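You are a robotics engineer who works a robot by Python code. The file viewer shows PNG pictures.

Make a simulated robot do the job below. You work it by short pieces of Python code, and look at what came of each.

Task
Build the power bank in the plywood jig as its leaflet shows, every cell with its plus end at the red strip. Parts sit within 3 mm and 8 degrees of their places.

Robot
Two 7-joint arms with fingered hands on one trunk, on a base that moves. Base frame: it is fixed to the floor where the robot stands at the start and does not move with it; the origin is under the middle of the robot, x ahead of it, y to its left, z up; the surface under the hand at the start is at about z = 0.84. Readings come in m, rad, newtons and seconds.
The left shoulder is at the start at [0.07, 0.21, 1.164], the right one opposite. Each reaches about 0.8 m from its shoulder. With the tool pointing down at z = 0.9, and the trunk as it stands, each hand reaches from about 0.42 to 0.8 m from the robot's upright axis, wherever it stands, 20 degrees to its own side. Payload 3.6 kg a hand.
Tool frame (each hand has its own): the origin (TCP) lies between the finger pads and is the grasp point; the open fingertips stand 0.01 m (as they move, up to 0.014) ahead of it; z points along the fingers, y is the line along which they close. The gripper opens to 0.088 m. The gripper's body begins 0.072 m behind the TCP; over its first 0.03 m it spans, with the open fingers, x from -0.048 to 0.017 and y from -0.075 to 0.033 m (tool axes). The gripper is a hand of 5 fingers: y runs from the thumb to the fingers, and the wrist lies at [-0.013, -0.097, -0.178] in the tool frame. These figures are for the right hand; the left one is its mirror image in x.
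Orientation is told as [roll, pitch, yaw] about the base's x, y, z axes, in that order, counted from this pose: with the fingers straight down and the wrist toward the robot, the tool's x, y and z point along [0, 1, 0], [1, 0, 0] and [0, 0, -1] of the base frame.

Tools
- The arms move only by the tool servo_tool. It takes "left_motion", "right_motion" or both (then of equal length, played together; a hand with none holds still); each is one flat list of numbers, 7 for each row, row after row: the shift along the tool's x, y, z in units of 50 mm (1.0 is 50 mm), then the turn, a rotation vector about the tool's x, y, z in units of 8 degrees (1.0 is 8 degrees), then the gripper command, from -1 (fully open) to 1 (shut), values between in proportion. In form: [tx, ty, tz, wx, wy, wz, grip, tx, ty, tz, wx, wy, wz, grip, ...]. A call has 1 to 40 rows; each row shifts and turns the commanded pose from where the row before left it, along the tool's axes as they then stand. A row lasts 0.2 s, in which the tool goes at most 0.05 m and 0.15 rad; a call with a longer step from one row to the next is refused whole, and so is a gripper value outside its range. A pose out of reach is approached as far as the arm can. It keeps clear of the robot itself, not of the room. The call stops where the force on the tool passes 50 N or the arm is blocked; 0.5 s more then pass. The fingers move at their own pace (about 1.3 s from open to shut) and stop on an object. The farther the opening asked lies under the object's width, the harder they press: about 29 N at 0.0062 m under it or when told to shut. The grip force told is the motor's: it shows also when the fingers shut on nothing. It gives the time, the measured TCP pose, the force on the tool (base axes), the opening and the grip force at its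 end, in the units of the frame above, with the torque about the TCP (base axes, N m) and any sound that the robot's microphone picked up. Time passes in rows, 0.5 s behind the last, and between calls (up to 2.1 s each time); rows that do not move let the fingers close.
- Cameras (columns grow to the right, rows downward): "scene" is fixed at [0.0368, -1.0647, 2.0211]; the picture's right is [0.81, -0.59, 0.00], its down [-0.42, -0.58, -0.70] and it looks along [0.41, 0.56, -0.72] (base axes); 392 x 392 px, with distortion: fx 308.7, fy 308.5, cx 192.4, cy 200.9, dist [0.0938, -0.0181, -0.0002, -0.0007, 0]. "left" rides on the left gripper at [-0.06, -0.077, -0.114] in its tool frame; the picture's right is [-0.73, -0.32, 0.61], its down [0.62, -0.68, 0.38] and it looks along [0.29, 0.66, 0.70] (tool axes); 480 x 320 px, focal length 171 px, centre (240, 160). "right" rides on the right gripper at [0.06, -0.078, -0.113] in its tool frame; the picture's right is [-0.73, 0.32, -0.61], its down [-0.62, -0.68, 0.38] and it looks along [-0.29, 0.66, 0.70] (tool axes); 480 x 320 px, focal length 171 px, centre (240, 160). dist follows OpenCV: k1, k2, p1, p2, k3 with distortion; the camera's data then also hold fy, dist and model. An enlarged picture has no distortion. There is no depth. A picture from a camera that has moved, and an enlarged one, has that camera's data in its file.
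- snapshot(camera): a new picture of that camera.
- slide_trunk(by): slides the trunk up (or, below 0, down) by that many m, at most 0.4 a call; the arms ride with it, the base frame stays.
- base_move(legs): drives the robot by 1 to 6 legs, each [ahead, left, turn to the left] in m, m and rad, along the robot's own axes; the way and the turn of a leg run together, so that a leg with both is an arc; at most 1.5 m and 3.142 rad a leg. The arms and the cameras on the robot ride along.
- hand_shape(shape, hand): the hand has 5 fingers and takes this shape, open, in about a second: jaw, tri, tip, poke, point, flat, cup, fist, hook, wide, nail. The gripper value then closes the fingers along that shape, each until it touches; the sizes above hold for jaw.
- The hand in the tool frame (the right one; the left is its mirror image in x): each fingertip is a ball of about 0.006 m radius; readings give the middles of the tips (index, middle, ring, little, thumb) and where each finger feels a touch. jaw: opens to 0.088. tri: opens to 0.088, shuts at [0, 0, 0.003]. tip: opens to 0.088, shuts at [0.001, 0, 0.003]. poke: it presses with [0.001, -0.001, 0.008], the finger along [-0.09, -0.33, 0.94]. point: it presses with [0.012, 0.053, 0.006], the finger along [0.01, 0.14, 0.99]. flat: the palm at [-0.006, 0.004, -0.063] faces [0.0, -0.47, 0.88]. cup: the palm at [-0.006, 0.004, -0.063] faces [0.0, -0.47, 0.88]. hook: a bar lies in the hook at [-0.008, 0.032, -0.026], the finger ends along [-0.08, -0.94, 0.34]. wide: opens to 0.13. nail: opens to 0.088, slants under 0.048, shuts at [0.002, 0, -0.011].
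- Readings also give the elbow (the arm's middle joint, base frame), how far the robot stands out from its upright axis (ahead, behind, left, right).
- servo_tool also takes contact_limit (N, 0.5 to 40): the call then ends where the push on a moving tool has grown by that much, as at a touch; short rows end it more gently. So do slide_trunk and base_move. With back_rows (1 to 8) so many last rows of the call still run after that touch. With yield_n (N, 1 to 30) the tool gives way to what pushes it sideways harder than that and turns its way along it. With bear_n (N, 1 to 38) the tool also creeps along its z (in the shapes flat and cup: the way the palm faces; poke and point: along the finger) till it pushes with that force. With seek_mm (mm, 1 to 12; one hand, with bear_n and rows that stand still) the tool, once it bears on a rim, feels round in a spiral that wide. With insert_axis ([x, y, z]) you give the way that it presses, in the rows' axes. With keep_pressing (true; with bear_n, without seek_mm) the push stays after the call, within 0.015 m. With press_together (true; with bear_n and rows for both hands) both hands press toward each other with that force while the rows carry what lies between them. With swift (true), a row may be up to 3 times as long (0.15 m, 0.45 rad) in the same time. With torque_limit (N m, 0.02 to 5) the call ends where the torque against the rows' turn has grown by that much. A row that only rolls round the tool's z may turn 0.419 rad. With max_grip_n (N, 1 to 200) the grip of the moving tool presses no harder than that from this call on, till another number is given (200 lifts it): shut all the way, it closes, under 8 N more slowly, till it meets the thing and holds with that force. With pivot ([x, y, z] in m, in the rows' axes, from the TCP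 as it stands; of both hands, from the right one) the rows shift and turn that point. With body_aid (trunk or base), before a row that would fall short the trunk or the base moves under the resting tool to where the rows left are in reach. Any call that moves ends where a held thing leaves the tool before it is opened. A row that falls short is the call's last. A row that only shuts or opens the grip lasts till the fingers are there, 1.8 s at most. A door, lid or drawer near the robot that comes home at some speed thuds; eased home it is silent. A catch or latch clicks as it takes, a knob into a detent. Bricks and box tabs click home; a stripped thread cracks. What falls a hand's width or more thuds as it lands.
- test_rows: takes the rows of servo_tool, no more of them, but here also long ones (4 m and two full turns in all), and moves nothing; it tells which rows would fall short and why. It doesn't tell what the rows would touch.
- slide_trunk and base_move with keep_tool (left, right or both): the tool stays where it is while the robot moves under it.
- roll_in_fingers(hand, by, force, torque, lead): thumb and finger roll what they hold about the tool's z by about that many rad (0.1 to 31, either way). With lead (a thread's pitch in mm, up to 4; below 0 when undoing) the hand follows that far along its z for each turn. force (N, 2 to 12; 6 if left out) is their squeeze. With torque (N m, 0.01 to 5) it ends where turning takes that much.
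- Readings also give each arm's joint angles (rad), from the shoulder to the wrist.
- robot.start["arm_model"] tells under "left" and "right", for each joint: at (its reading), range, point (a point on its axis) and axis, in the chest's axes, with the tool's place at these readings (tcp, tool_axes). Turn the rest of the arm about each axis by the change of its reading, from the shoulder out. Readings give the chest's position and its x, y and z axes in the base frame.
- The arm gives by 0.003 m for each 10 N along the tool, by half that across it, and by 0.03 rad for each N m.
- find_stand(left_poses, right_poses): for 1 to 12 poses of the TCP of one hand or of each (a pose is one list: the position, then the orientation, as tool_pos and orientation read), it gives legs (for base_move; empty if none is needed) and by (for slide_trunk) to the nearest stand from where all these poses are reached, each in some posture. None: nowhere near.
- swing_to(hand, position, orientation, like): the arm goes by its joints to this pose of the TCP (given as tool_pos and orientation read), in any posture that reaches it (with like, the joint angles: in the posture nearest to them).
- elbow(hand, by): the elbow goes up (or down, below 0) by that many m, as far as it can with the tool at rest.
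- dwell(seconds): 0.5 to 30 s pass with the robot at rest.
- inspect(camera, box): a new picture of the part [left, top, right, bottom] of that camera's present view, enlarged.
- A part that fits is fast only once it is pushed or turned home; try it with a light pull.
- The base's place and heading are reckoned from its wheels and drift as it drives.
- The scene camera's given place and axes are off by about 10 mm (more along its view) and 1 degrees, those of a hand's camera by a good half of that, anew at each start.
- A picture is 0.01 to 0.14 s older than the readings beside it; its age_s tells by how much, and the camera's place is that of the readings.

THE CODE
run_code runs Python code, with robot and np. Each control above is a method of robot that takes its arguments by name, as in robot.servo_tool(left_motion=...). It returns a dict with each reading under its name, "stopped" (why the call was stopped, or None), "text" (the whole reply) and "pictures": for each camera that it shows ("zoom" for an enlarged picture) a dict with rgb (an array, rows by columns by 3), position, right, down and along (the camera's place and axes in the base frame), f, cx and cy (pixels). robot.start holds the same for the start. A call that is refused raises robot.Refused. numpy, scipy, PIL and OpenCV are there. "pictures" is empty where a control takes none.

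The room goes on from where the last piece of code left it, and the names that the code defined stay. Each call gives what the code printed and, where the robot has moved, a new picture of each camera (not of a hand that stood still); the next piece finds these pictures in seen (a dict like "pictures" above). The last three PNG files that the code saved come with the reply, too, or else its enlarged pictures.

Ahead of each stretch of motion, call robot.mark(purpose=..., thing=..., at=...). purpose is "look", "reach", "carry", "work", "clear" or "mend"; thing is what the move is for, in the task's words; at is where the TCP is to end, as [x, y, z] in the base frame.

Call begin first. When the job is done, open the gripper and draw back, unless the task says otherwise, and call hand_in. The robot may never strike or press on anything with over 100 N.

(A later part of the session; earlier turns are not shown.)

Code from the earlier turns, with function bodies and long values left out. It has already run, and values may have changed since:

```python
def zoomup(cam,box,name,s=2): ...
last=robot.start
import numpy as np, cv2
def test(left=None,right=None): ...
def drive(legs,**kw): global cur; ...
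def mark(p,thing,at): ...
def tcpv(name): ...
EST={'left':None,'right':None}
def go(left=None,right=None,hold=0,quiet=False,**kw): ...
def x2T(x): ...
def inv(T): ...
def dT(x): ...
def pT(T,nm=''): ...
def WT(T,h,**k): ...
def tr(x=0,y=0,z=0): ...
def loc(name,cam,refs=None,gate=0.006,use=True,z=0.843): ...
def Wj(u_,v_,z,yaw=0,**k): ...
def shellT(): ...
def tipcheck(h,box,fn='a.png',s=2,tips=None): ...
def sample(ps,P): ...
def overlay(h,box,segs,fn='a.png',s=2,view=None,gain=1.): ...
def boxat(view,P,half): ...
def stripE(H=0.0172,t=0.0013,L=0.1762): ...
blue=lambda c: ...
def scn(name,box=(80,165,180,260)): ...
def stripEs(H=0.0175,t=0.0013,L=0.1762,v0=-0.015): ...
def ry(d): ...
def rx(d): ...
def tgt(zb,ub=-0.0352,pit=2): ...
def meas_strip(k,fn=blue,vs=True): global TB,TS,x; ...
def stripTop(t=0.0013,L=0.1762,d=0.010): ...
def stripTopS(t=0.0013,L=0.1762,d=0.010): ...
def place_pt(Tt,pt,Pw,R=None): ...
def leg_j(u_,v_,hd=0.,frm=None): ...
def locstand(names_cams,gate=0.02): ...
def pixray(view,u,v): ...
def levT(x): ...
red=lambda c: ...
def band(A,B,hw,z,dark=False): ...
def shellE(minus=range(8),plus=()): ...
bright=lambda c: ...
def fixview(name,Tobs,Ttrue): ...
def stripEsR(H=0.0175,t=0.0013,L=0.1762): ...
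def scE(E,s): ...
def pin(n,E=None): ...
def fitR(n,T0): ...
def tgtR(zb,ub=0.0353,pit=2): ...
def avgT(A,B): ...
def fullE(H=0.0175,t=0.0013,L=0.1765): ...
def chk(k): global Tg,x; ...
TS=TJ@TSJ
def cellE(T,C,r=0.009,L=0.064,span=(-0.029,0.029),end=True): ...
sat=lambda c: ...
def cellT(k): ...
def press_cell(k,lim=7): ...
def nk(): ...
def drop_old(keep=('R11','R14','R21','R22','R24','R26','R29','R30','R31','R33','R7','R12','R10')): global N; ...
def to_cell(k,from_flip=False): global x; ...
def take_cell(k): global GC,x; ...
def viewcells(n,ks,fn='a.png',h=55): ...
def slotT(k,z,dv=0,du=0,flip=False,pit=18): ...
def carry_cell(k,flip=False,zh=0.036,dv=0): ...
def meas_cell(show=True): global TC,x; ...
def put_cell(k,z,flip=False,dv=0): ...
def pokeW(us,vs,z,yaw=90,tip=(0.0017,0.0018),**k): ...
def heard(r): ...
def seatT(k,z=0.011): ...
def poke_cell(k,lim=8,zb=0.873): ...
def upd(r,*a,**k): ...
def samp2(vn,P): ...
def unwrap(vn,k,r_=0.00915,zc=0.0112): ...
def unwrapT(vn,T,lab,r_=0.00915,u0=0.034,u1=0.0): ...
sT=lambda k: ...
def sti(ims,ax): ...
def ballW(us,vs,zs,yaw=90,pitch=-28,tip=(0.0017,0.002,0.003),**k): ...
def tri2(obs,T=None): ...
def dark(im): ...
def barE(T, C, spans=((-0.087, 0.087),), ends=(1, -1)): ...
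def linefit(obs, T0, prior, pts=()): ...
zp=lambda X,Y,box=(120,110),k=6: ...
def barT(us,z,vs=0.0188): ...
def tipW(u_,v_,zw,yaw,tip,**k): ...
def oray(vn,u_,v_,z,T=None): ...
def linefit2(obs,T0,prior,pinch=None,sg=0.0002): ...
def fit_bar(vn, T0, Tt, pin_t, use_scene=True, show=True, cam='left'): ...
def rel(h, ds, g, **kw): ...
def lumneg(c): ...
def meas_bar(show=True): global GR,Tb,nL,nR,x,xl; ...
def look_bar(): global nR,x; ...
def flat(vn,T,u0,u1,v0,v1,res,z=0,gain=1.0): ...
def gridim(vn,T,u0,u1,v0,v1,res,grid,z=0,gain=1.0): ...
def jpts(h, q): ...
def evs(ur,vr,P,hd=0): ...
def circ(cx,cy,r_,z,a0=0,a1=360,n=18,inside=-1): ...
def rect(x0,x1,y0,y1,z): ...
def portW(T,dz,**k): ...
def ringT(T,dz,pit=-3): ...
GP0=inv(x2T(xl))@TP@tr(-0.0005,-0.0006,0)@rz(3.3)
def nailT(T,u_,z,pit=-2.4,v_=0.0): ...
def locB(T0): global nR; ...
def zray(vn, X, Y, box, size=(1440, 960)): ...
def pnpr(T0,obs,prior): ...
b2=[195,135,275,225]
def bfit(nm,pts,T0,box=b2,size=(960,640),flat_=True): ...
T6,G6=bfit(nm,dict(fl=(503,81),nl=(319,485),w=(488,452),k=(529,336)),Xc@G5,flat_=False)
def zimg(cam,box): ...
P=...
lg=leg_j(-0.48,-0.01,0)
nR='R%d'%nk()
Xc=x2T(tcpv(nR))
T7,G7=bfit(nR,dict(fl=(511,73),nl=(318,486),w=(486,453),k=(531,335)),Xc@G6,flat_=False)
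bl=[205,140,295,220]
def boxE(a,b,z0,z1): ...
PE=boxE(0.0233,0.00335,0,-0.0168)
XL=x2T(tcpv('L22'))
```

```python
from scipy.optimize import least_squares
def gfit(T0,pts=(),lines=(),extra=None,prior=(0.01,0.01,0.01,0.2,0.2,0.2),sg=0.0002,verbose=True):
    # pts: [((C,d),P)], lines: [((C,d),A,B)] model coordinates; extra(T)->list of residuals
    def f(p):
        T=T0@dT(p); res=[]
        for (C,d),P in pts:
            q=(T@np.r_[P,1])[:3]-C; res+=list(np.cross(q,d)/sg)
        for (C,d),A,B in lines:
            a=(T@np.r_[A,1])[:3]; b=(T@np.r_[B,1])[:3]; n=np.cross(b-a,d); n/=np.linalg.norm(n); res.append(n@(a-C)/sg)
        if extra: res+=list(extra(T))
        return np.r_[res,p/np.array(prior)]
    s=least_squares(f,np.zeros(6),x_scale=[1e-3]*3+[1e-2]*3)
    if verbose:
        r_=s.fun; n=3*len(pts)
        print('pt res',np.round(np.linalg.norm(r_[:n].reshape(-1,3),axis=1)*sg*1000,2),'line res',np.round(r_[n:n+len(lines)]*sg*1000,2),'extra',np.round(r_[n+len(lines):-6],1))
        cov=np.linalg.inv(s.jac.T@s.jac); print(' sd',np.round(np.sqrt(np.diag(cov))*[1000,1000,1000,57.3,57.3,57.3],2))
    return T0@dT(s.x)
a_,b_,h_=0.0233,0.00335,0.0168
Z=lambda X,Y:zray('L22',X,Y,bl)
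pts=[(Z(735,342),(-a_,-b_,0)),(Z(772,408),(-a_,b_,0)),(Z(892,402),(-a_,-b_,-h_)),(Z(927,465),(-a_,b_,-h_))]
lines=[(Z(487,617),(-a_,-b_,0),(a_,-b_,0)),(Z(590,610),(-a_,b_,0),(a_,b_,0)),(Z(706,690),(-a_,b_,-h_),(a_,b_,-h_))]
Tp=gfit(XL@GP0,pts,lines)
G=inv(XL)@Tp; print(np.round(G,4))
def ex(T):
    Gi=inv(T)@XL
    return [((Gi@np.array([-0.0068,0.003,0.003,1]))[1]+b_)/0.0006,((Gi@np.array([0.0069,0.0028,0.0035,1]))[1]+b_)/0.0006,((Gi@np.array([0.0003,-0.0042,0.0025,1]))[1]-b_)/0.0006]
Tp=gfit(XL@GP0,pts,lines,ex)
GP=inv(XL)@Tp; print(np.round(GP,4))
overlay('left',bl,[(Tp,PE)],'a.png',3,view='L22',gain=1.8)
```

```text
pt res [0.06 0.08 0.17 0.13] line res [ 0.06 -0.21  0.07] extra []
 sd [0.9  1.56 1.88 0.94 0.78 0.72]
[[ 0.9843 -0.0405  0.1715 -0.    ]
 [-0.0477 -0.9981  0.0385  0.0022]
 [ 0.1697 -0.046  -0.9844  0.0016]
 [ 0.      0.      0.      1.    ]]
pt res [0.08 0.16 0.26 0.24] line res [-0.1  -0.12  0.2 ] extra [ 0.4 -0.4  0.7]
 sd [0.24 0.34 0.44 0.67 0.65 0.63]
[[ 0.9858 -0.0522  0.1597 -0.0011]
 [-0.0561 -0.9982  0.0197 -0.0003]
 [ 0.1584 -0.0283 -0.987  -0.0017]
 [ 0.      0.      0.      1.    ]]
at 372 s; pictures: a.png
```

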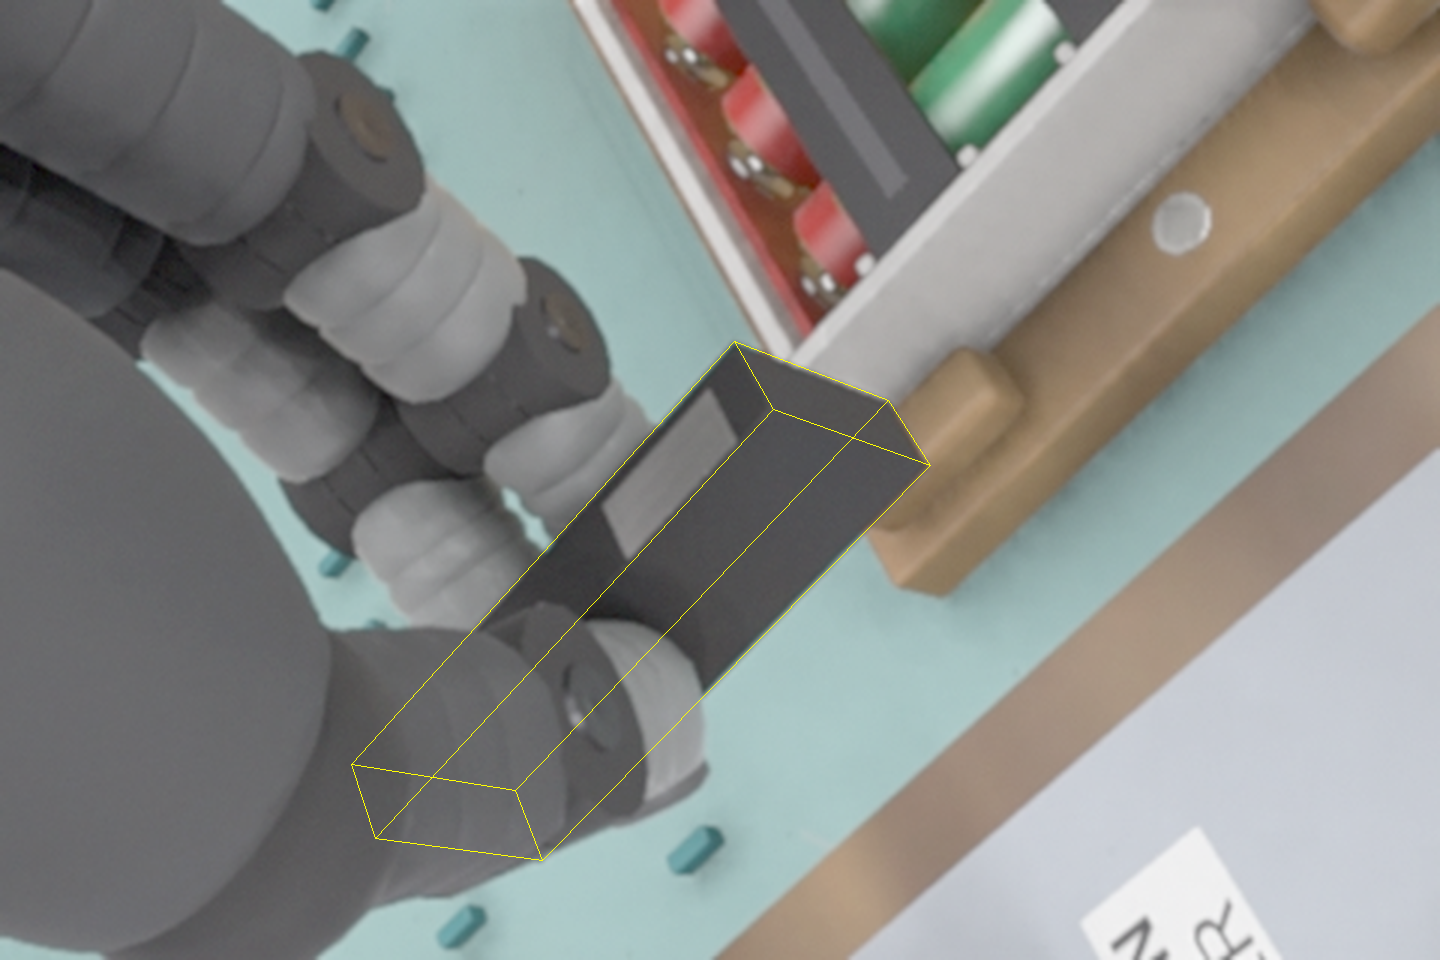

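```python
def portH(dz,du=0,dv=0,vv=-0.1083): return TS@tr(du,vv+dv,0.023+dz)@inv(GP)
pT(portH(0.024),'hover')
Lw=[WT(portH(0.05,0,0.06),'left',g=1,v=0.045,b=0.04),WT(portH(0.024),'left',g=1,v=0.025,b=0.01)]
Rw=[Wj(-0.03,-0.255,0.92,0,pitch=-2,roll=7,g=1,v=0.03)]
print(test(left=Lw,right=Rw))
evs(-0.478,-0.004,[('right','wait',-0.03,-0.255,0.92,0,-2,7),('right','board',-0.013,-0.085,0.868,0,0,7.6)],0)
```

```text
hover [ 319.7 -107.3  893.2] rpy [178.83  -8.83   7.43]
rows 9 every row is in reach
left fingertips at the last pose, as now bent (base frame): [[0.321, -0.102, 0.888], [0.335, -0.099, 0.891], [0.337, -0.086, 0.95], [0.346, -0.083, 0.955], [0.325, -0.085, 0.89]]
right fingertips at the last pose, as now bent (base frame): [[0.351, -0.239, 0.93], [0.328, -0.258, 0.964], [0.33, -0.272, 0.968], [0.332, -0.283, 0.971], [0.306, -0.25, 0.928]]
{'stopped': None, 'text': 'every row is in reach\nleft fingertips at the last pose, as now bent (base frame): [[0.321, -0.102, 0.888], [0.335, -0.099, 0.891], [0.337, -0.086, 0.95], [0.346, -0.083, 0.955], [0.325, -0.085, 0.89]]\nright fingertips at the last pose, as now bent (base frame): [[0.351, -0.239, 0.93], [0.328, -0.258, 0.964], [0.33, -0.272, 0.968], [0.332, -0.283, 0.971], [0.306, -0.25, 0.928]]', 'every row is in reach': '', 'left fingertips at the last pose, as now bent (base frame)': [[0.321, -0.102, 0.888], [0.335, -0.099, 0.891], [0.337, -0.086, 0.95], [0.346, -0.083, 0.955], [0.325, -0.085, 0.89]], 'right fingertips at the last pose, as now bent (base frame)': [[0.351, -0.239, 0.93], [0.328, -0.258, 0.964], [0.33, -0.272, 0.968], [0.332, -0.283, 0.971], [0.306, -0.25, 0.928]], 'pictures': {}}
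(-0.478, -0.004, 0) wait 0.22 | board 0.26
at 372 s; pictures: scene
```

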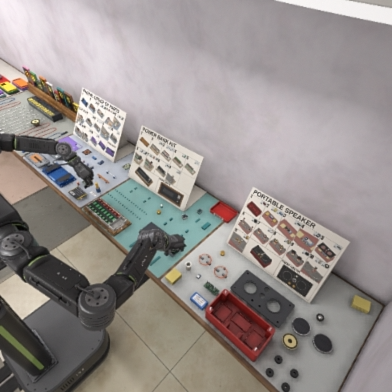

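```python
mark('carry','port plate',portH(0)[:3,3])
r=go(left=Lw,right=Rw,hold=1)
xL=loc('L23','left'); nR='R%d'%nk(); xR=loc(nR,'right'); print(nR)
Tp=x2T(xL)@GP; print(np.round(inv(TS)@Tp,4))
def opE():
    E=[]
    for su in(-1,1):
        for v_ in(-0.1048,-0.1118):
            E.append((np.array([su*0.0243,v_,0.006]),np.array([su*0.0243,v_,0.023]),np.zeros(3)))
    E+=rect(-0.0243,0.0243,-0.1118,-0.1048,0.006)+rect(-0.040,0.040,-0.1116,0.1116,0.023)
    return E
OE=opE()
bl2=[200,125,320,225]
overlay('left',bl2,[(Tp,PE),(TS,OE)],'a.png',3,view='L23',gain=1.5)
br=boxat(nR,(TS@np.array([0,-0.108,0.02,1]))[:3],0.05); print(br)
overlay('right',br,[(Tp,PE),(TS,OE)],'b.png',3,view=nR,gain=1.3)
```

```text
stopped: None | t 375.2 ['left_touch: [[-0.0068, 0.004, 0.0031], [0.0068, 0.0025, 0.0027], -, -, [0.0003, -0.0043, 0.0025]]', 'right_touch: [[-0.0018, 0.0181, -0.0064], -, -, -, [-0.0022, -0.0202, -0.0038]]', "left joints allow a turn about the tool's z of: [1.222, -1.396]", "right joints allow a turn about the tool's z of: [1.745, -0.524]"]
  left [ 0.3197 -0.1043  0.8917] [  8.88  -1.2  -82.48] F [-0.6, -0.2, -0.6] T [0.01, 0.01, -0.04] w 0.0028 gf 9.3 mrg 0.77 
  right [ 0.3161 -0.2555  0.9165] [ 7.1  -2.46 10.28] F [0.5, -0.8, -1.1] T [0.01, -0.03, 0.01] w 0.0328 gf 4.6 mrg 0.25 
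  err mm/deg left [-0.05  2.93 -1.45  0.05 -0.05  0.27]
  err mm/deg right [ 0.64  1.48 -3.5   0.1  -0.46 -0.18]
L23 tracks (42, 185) dv [-0.2  -0.83 -0.98 -1.79  4.26  0.12]
  view-cmd mm/deg [-0.18  2.44 -2.5  -0.26 -0.09  0.24]  view-read [-0.13 -0.49 -1.05 -0.31 -0.03 -0.03]
R99 tracks (50, 158) dv [ 0.32 -1.77 -0.68 -2.97 -0.38 -1.58]
  view-cmd mm/deg [ 1.11  0.43 -2.19 -0.06 -0.43 -0.2 ]  view-read [ 0.47 -1.06  1.31 -0.16  0.04 -0.02]
R99
[[ 1.     -0.004   0.0045  0.0003]
 [ 0.004   1.      0.0013 -0.1059]
 [-0.0045 -0.0013  1.      0.0445]
 [ 0.      0.      0.      1.    ]]
[np.float64(93.89261289243943), np.float64(105.83107643563734), np.float64(94.04261289243944), np.float64(105.93107643563734)]
at 375 s; pictures: scene, right, left, a.png, b.png
```

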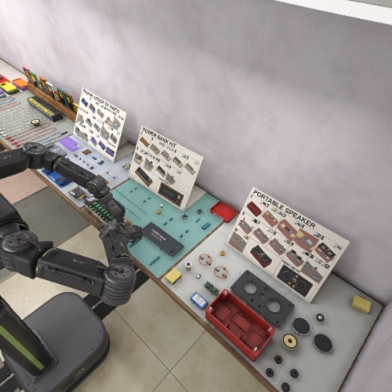

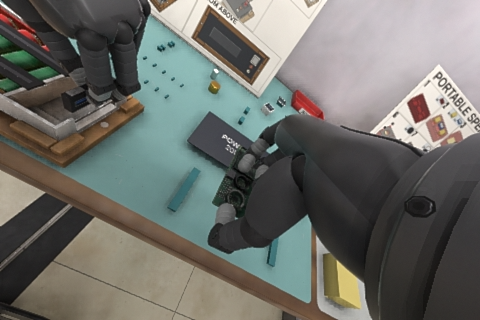

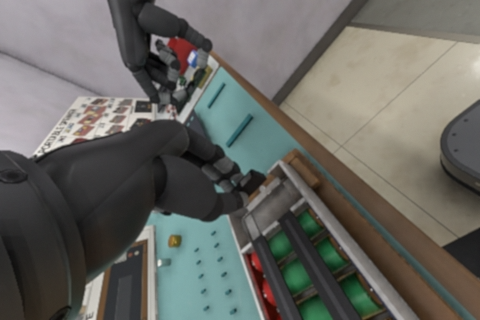

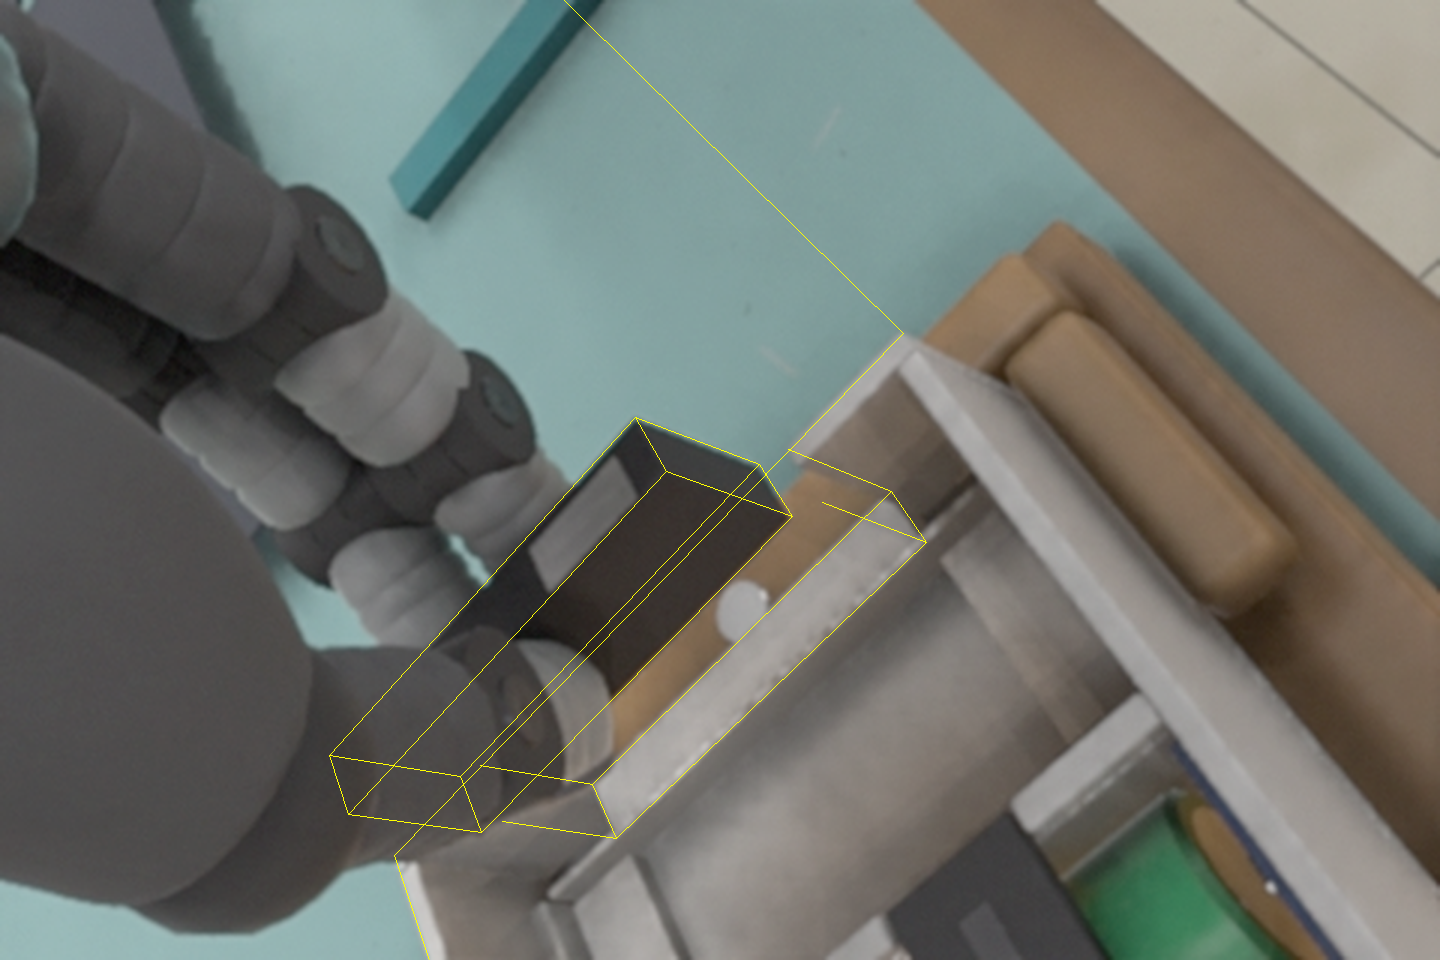

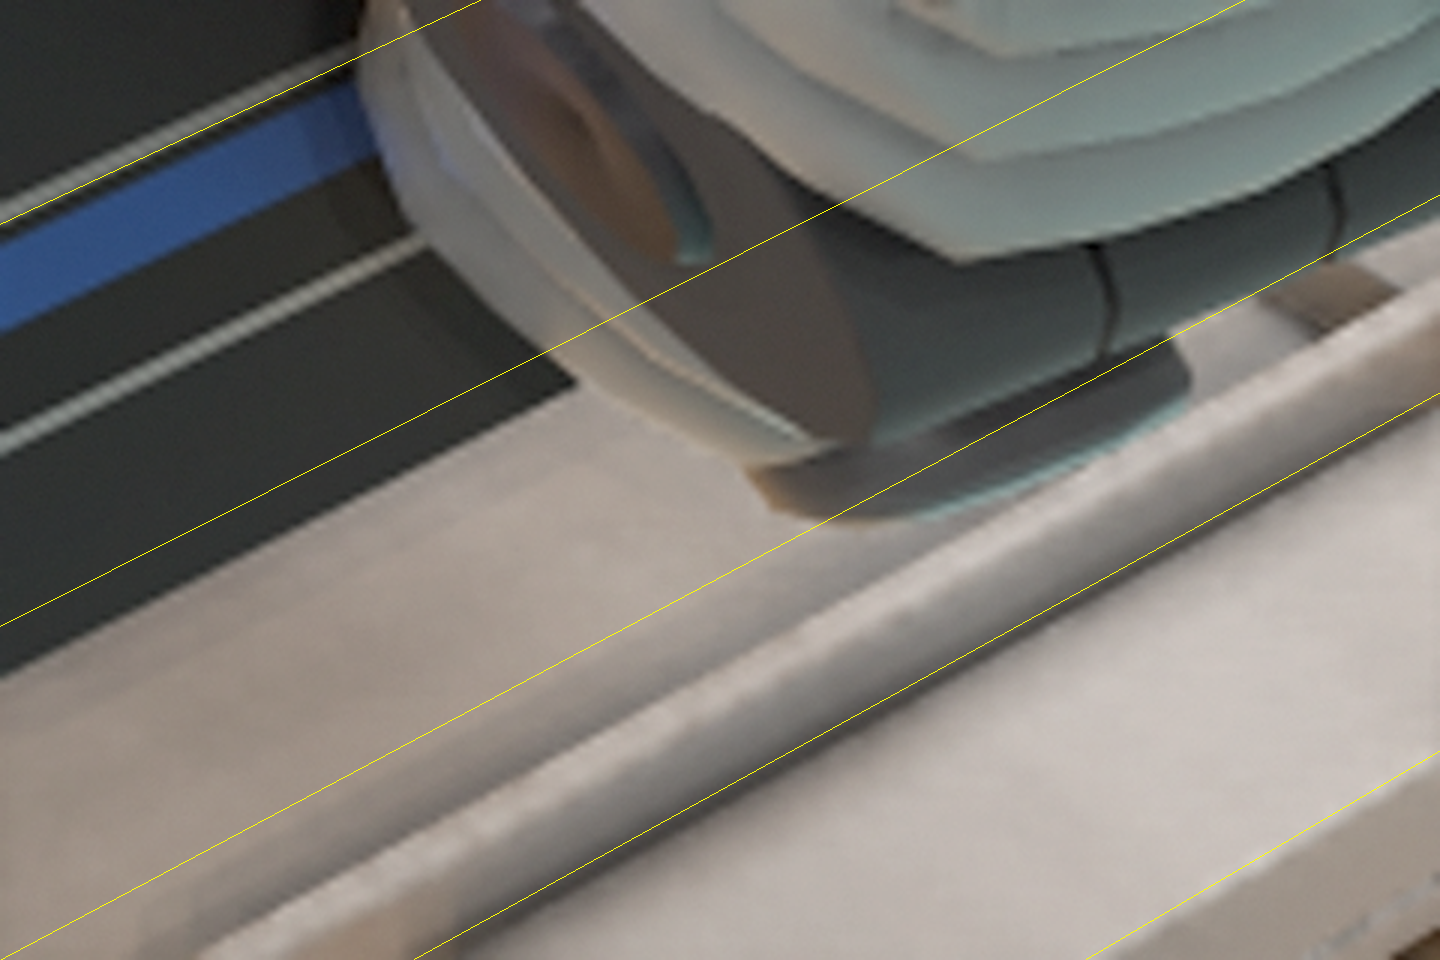

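```python
br=[40,72,145,142]
overlay('right',br,[(Tp,PE),(TS,OE[:-4])],'b.png',3,view=nR,gain=1.3)
zoomup('right',br,'z.png',3)
```

```text
at 375 s; pictures: b.png, z.png
```

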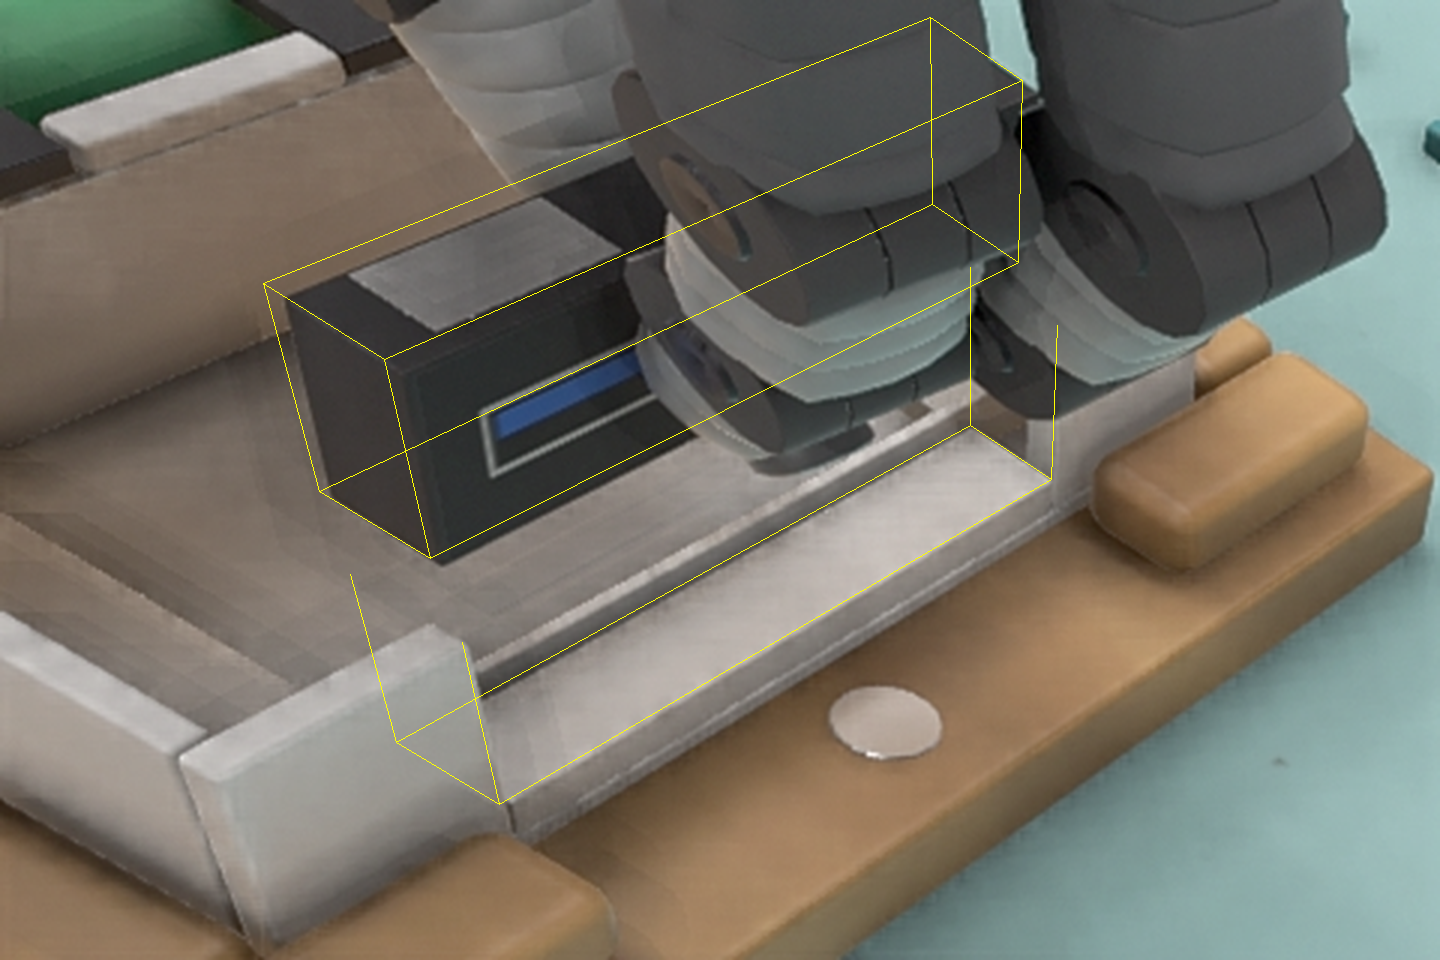

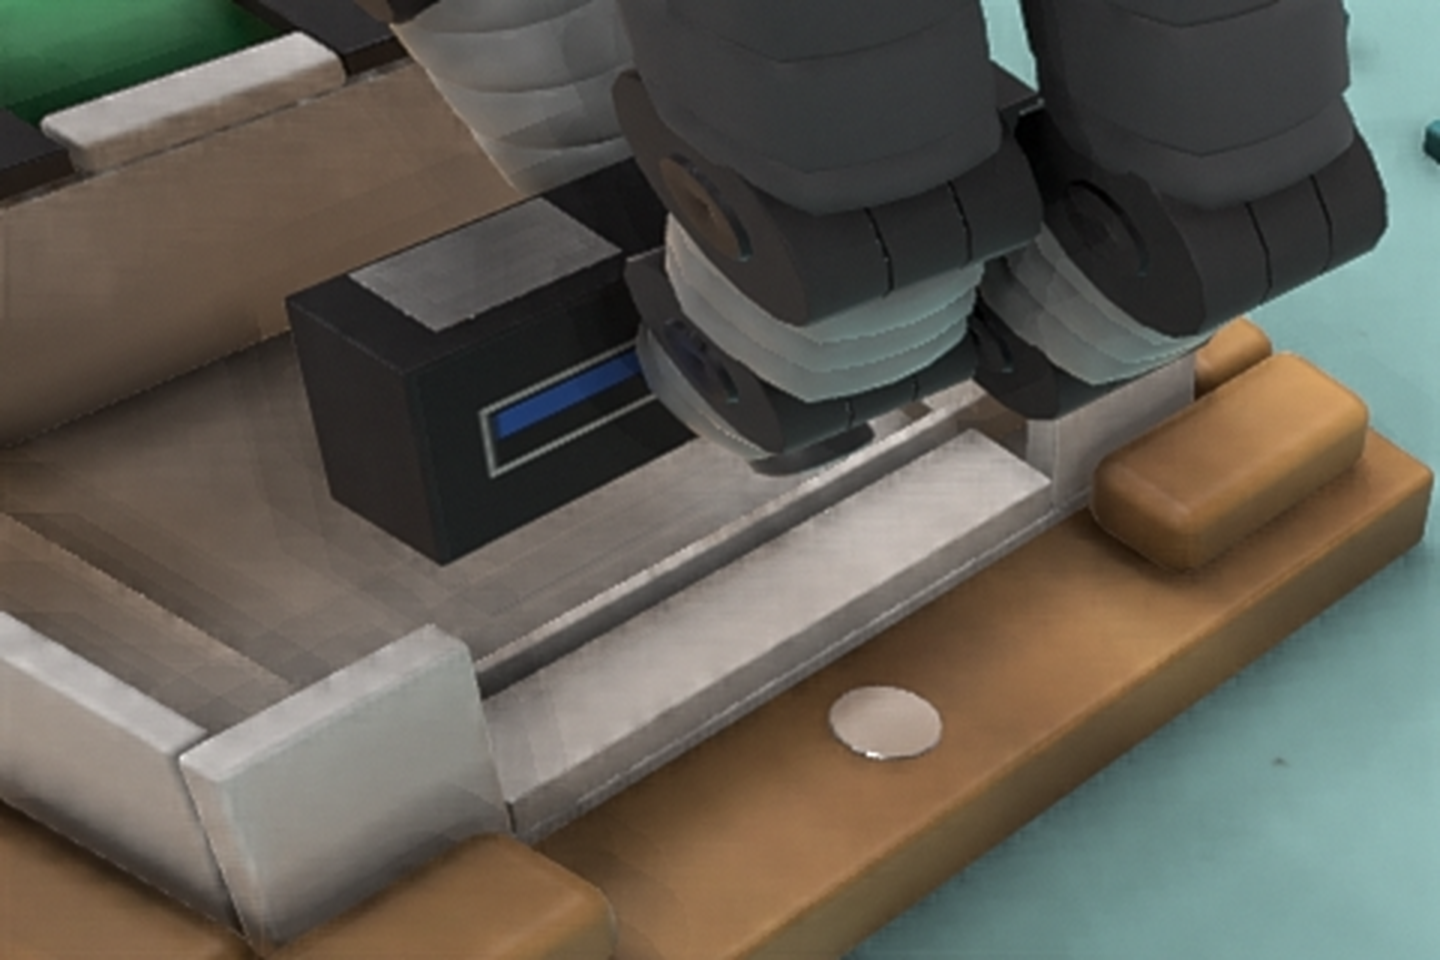

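```python
ZL=lambda X,Y:zray('L23',X,Y,bl2); ZR=lambda X,Y:zray(nR,X,Y,br)
def trian(r1,r2):
    A=np.zeros((3,3)); b=np.zeros(3)
    for C,d in (r1,r2):
        M=np.eye(3)-np.outer(d,d); A+=M; b+=M@C
    P=np.linalg.solve(A,b); e=np.linalg.norm(np.cross(P-r1[0],r1[1]))
    return P,e
def S_(P): return np.round((inv(TS)@np.r_[P,1])[:3]*1000,2)
for n_,l_,r_ in [('A',(636,420),(404,373)),('B',(668,473),(286,298)),('C',(759,468),(443,566)),('D',(791,517),(333,496)),('post out',(792,452),(466,645)),('post in',(803,468),(431,624)),('sill far out',(594,786),(1050,482)),('sill far in',(616,838),(970,428)),('sill near out',(888,497),(506,803))]:
    P,e=trian(ZL(*l_),ZR(*r_)); print(n_,S_(P),round(e*1000,2))
pts=[(ZL(636,420),(-a_,-b_,0)),(ZL(668,473),(-a_,b_,0)),(ZL(759,468),(-a_,-b_,-h_)),(ZL(791,517),(-a_,b_,-h_)),
     (ZR(404,373),(-a_,-b_,0)),(ZR(286,298),(-a_,b_,0)),(ZR(443,566),(-a_,-b_,-h_)),(ZR(333,496),(-a_,b_,-h_))]
lines=[(ZR(630,160),(-a_,b_,0),(a_,b_,0)),(ZR(695,437),(-a_,-b_,-h_),(a_,-b_,-h_)),(ZR(1040,95),(-a_,-b_,0),(a_,-b_,0)),
       (ZL(438,638),(-a_,-b_,0),(a_,-b_,0)),(ZL(612,697),(-a_,b_,-h_),(a_,b_,-h_))]
Tp2=gfit(Tp,pts,lines); print(np.round(inv(TS)@Tp2,4))
print(np.round(inv(x2T(xL))@Tp2,4))
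overlay('right',br,[(Tp2,PE),(TS,OE[:-4])],'b.png',3,view=nR,gain=1.3)
```

```text
A [ -22.5  -109.82   43.71] 0.03
B [ -22.57 -103.18   43.74] 0.04
C [ -22.6  -109.6    27.07] 0.05
D [ -22.76 -102.98   27.43] 0.04
post out [ -24.18 -111.71   22.5 ] 0.12
post in [ -24.21 -109.51   22.49] 0.13
sill far out [  24.26 -111.71    5.7 ] 0.08
sill far in [  24.24 -104.86    5.91] 0.1
sill near out [ -23.72 -111.77    5.76] 0.14
pt res [0.12 0.15 0.11 0.22 0.06 0.12 0.04 0.15] line res [ 0.1  -0.18  0.04 -0.17  0.2 ] extra []
 sd [0.09 0.11 0.12 0.5  0.3  0.27]
[[ 1.      0.002   0.0044  0.0007]
 [-0.002   0.9999 -0.0128 -0.1065]
 [-0.0044  0.0128  0.9999  0.0438]
 [ 0.      0.      0.      1.    ]]
[[ 0.9861 -0.0441  0.1602 -0.0007]
 [-0.0501 -0.9982  0.0338  0.0004]
 [ 0.1584 -0.0413 -0.9865 -0.0009]
 [ 0.      0.      0.      1.    ]]
at 375 s; pictures: b.png
```

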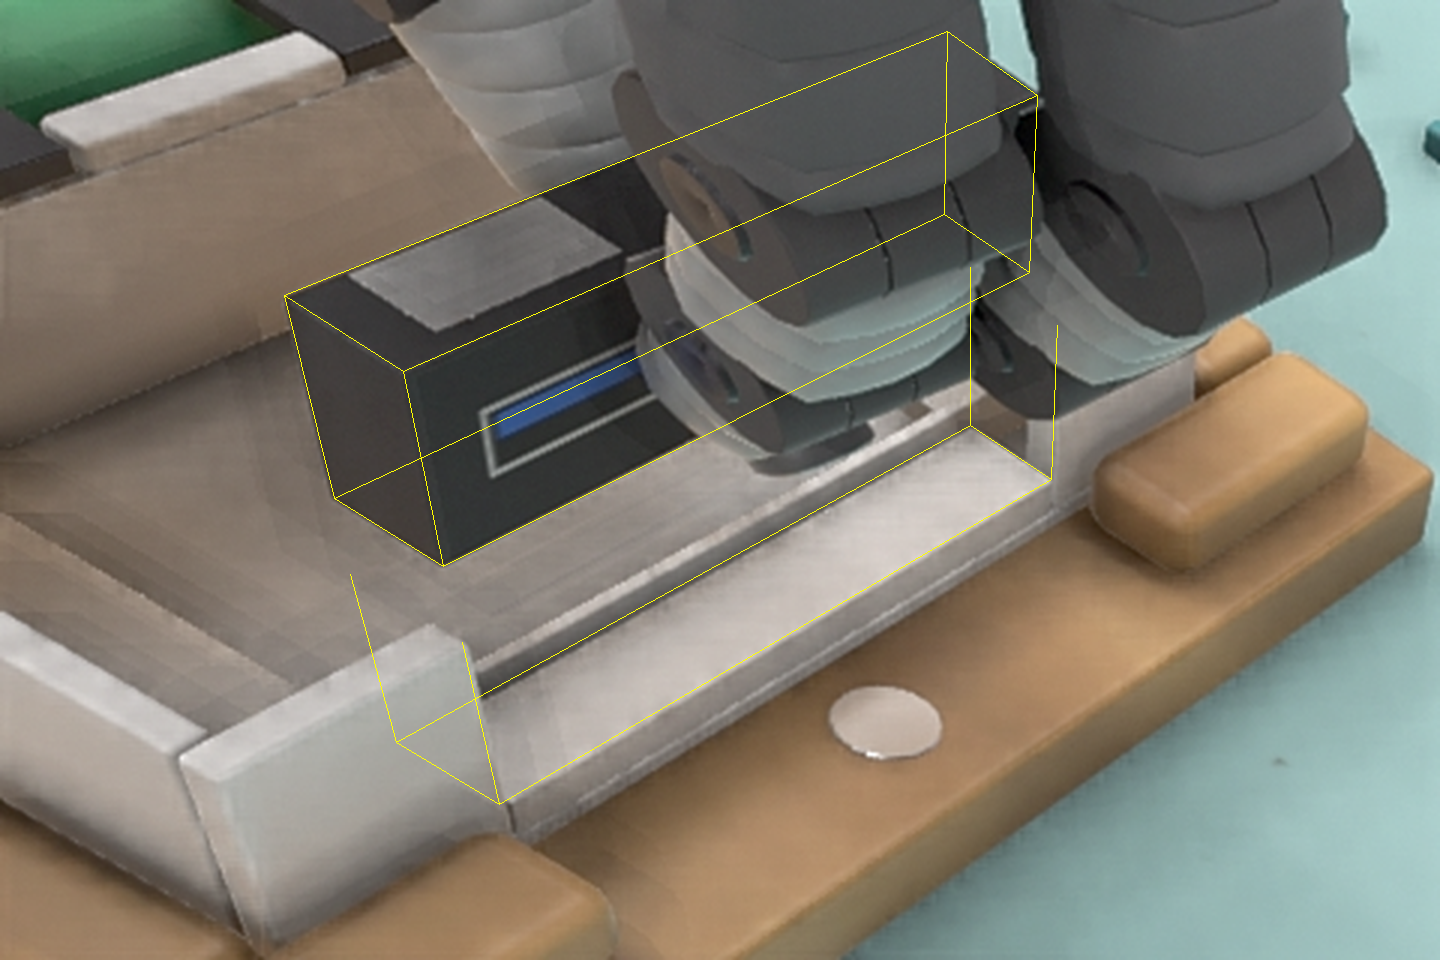

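```python
GP=inv(x2T(xL))@Tp2; EST['left']=xL
r=rel('left',[(-0.7,-1.9,-1.5),(0,0,-4),(0,0,-5),(0,0,-5)],1,contact_limit=3)
xL=loc('L24','left')
Tp=x2T(xL)@GP; print(np.round(inv(TS)@Tp,4))
overlay('right',br,[(Tp,PE),(TS,OE[:-4])],'b.png',3,view=nR,gain=1.3)
overlay('left',bl2,[(Tp,PE),(TS,OE)],'a.png',3,view='L24',gain=1.5)
```

```text
stopped: None | t 376.5 ['left_touch: [[-0.0067, 0.0036, 0.0029], [0.0075, 0.0028, 0.0029], -, -, [-0.0006, -0.0046, 0.0033]]', "left joints allow a turn about the tool's z of: [1.222, -1.396]"]
  left [ 0.3193 -0.1068  0.8765] [  8.88  -1.2  -82.71] F [0.7, -0.6, -0.1] T [0.02, 0.05, -0.04] w 0.0028 gf 9.4 mrg 0.75 
L24 tracks (52, 189) dv [-0.24 -0.63 -0.9  -1.96  3.72  0.84]
  view-cmd mm/deg [-0.42 -1.19 -0.82 -0.21 -0.1   0.19]  view-read [-0.42 -1.19 -0.82 -0.21 -0.1   0.19]
[[ 1.      0.0021  0.0028 -0.0004]
 [-0.0021  0.9999 -0.0116 -0.1096]
 [-0.0028  0.0116  0.9999  0.0288]
 [ 0.      0.      0.      1.    ]]
at 377 s; pictures: scene, left, b.png, a.png
```

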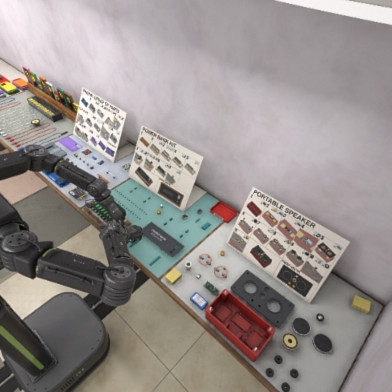

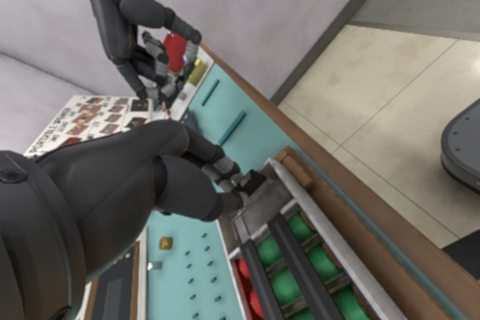

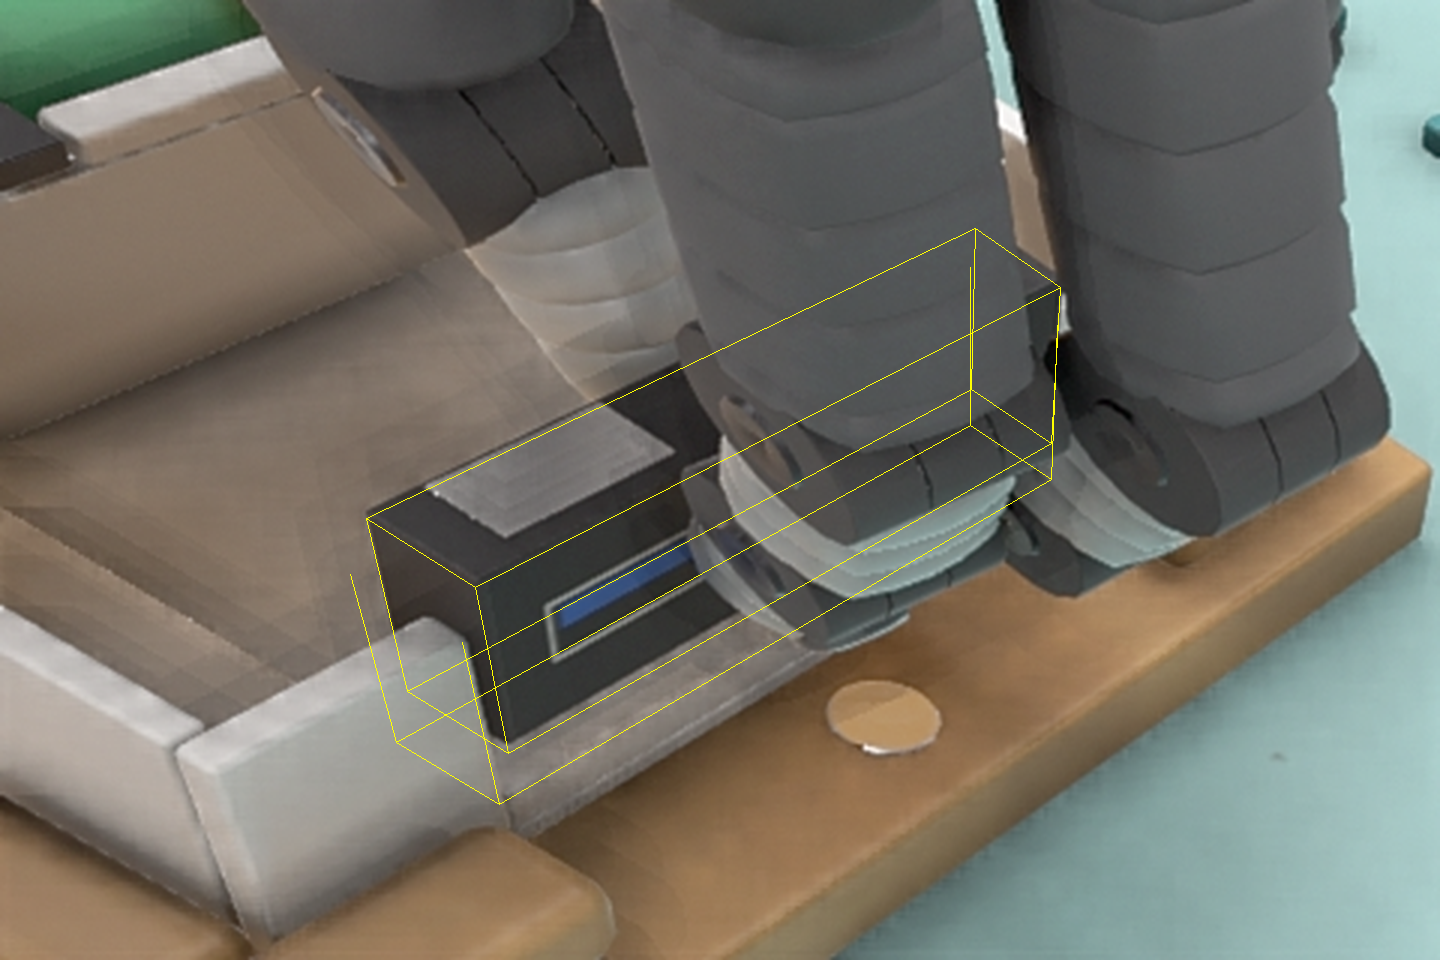

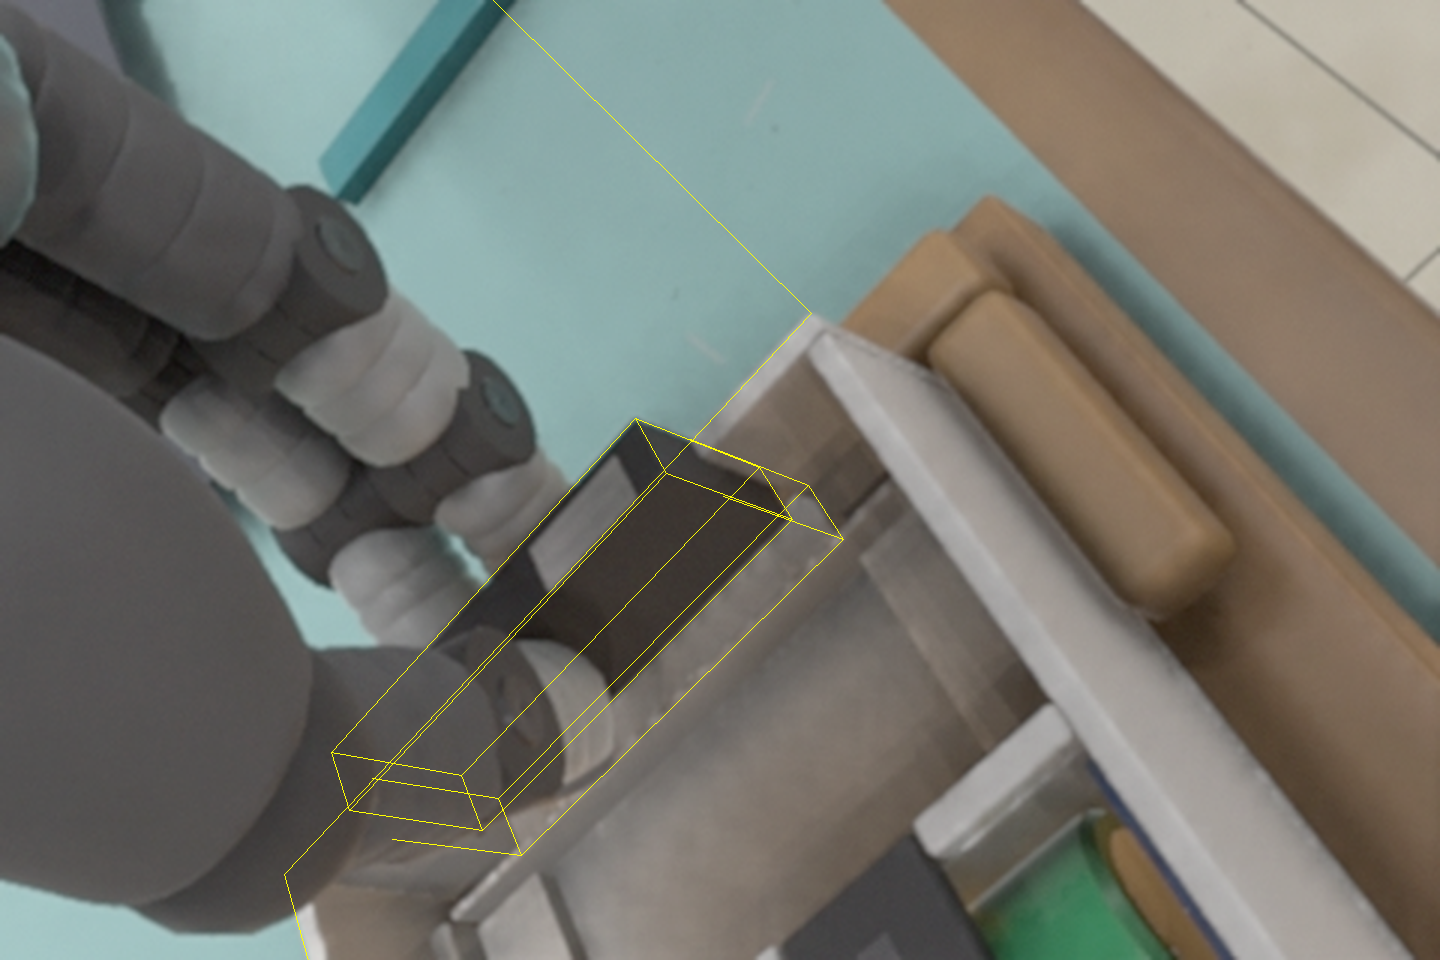

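```python
EST['left']=xL
mark('work','port plate',portH(0)[:3,3])
r=rel('left',[(0.3,1.0,-1.5),(0,0,-2.5),(0,0,-2),(0,0,-1.5),(0,0,-1.5),(0,0,-1.0)],1,contact_limit=7)
xL=loc('L25','left')
Tp=x2T(xL)@GP; print(np.round(inv(TS)@Tp,4))
overlay('right',br,[(Tp,PE),(TS,OE[:-4])],'b.png',3,view=nR,gain=1.3)
zoomup('left',bl2,'a.png',3)
```

```text
>>> HEARD 378.1 ['heard: snap']
stopped: None | t 378.1 ['left_touch: [[-0.0072, 0.0025, 0.0035], [0.0086, 0.002, 0.0017], -, -, [0.0009, -0.0037, 0.0023]]', 'heard: snap', "left joints allow a turn about the tool's z of: [1.222, -1.396]"]
  left [ 0.3208 -0.1073  0.8697] [  9.    -1.2  -82.65] F [0.2, -0.9, 6.9] T [-0.04, 0.0, 0.01] w 0.0049 gf 8.9 mrg 0.75 
L25 tracks (51, 242) dv [-0.31  0.09 -1.05 -1.85  4.09  1.82]
  view-cmd mm/deg [-1.9  -0.3  -1.47 -0.22 -0.23  0.12]  view-read [-1.9  -0.3  -1.47 -0.22 -0.23  0.12]
[[ 1.      0.0023  0.0011 -0.0002]
 [-0.0023  1.     -0.0093 -0.1092]
 [-0.0011  0.0093  1.      0.0213]
 [ 0.      0.      0.      1.    ]]
at 378 s; pictures: scene, left, b.png, a.png
```

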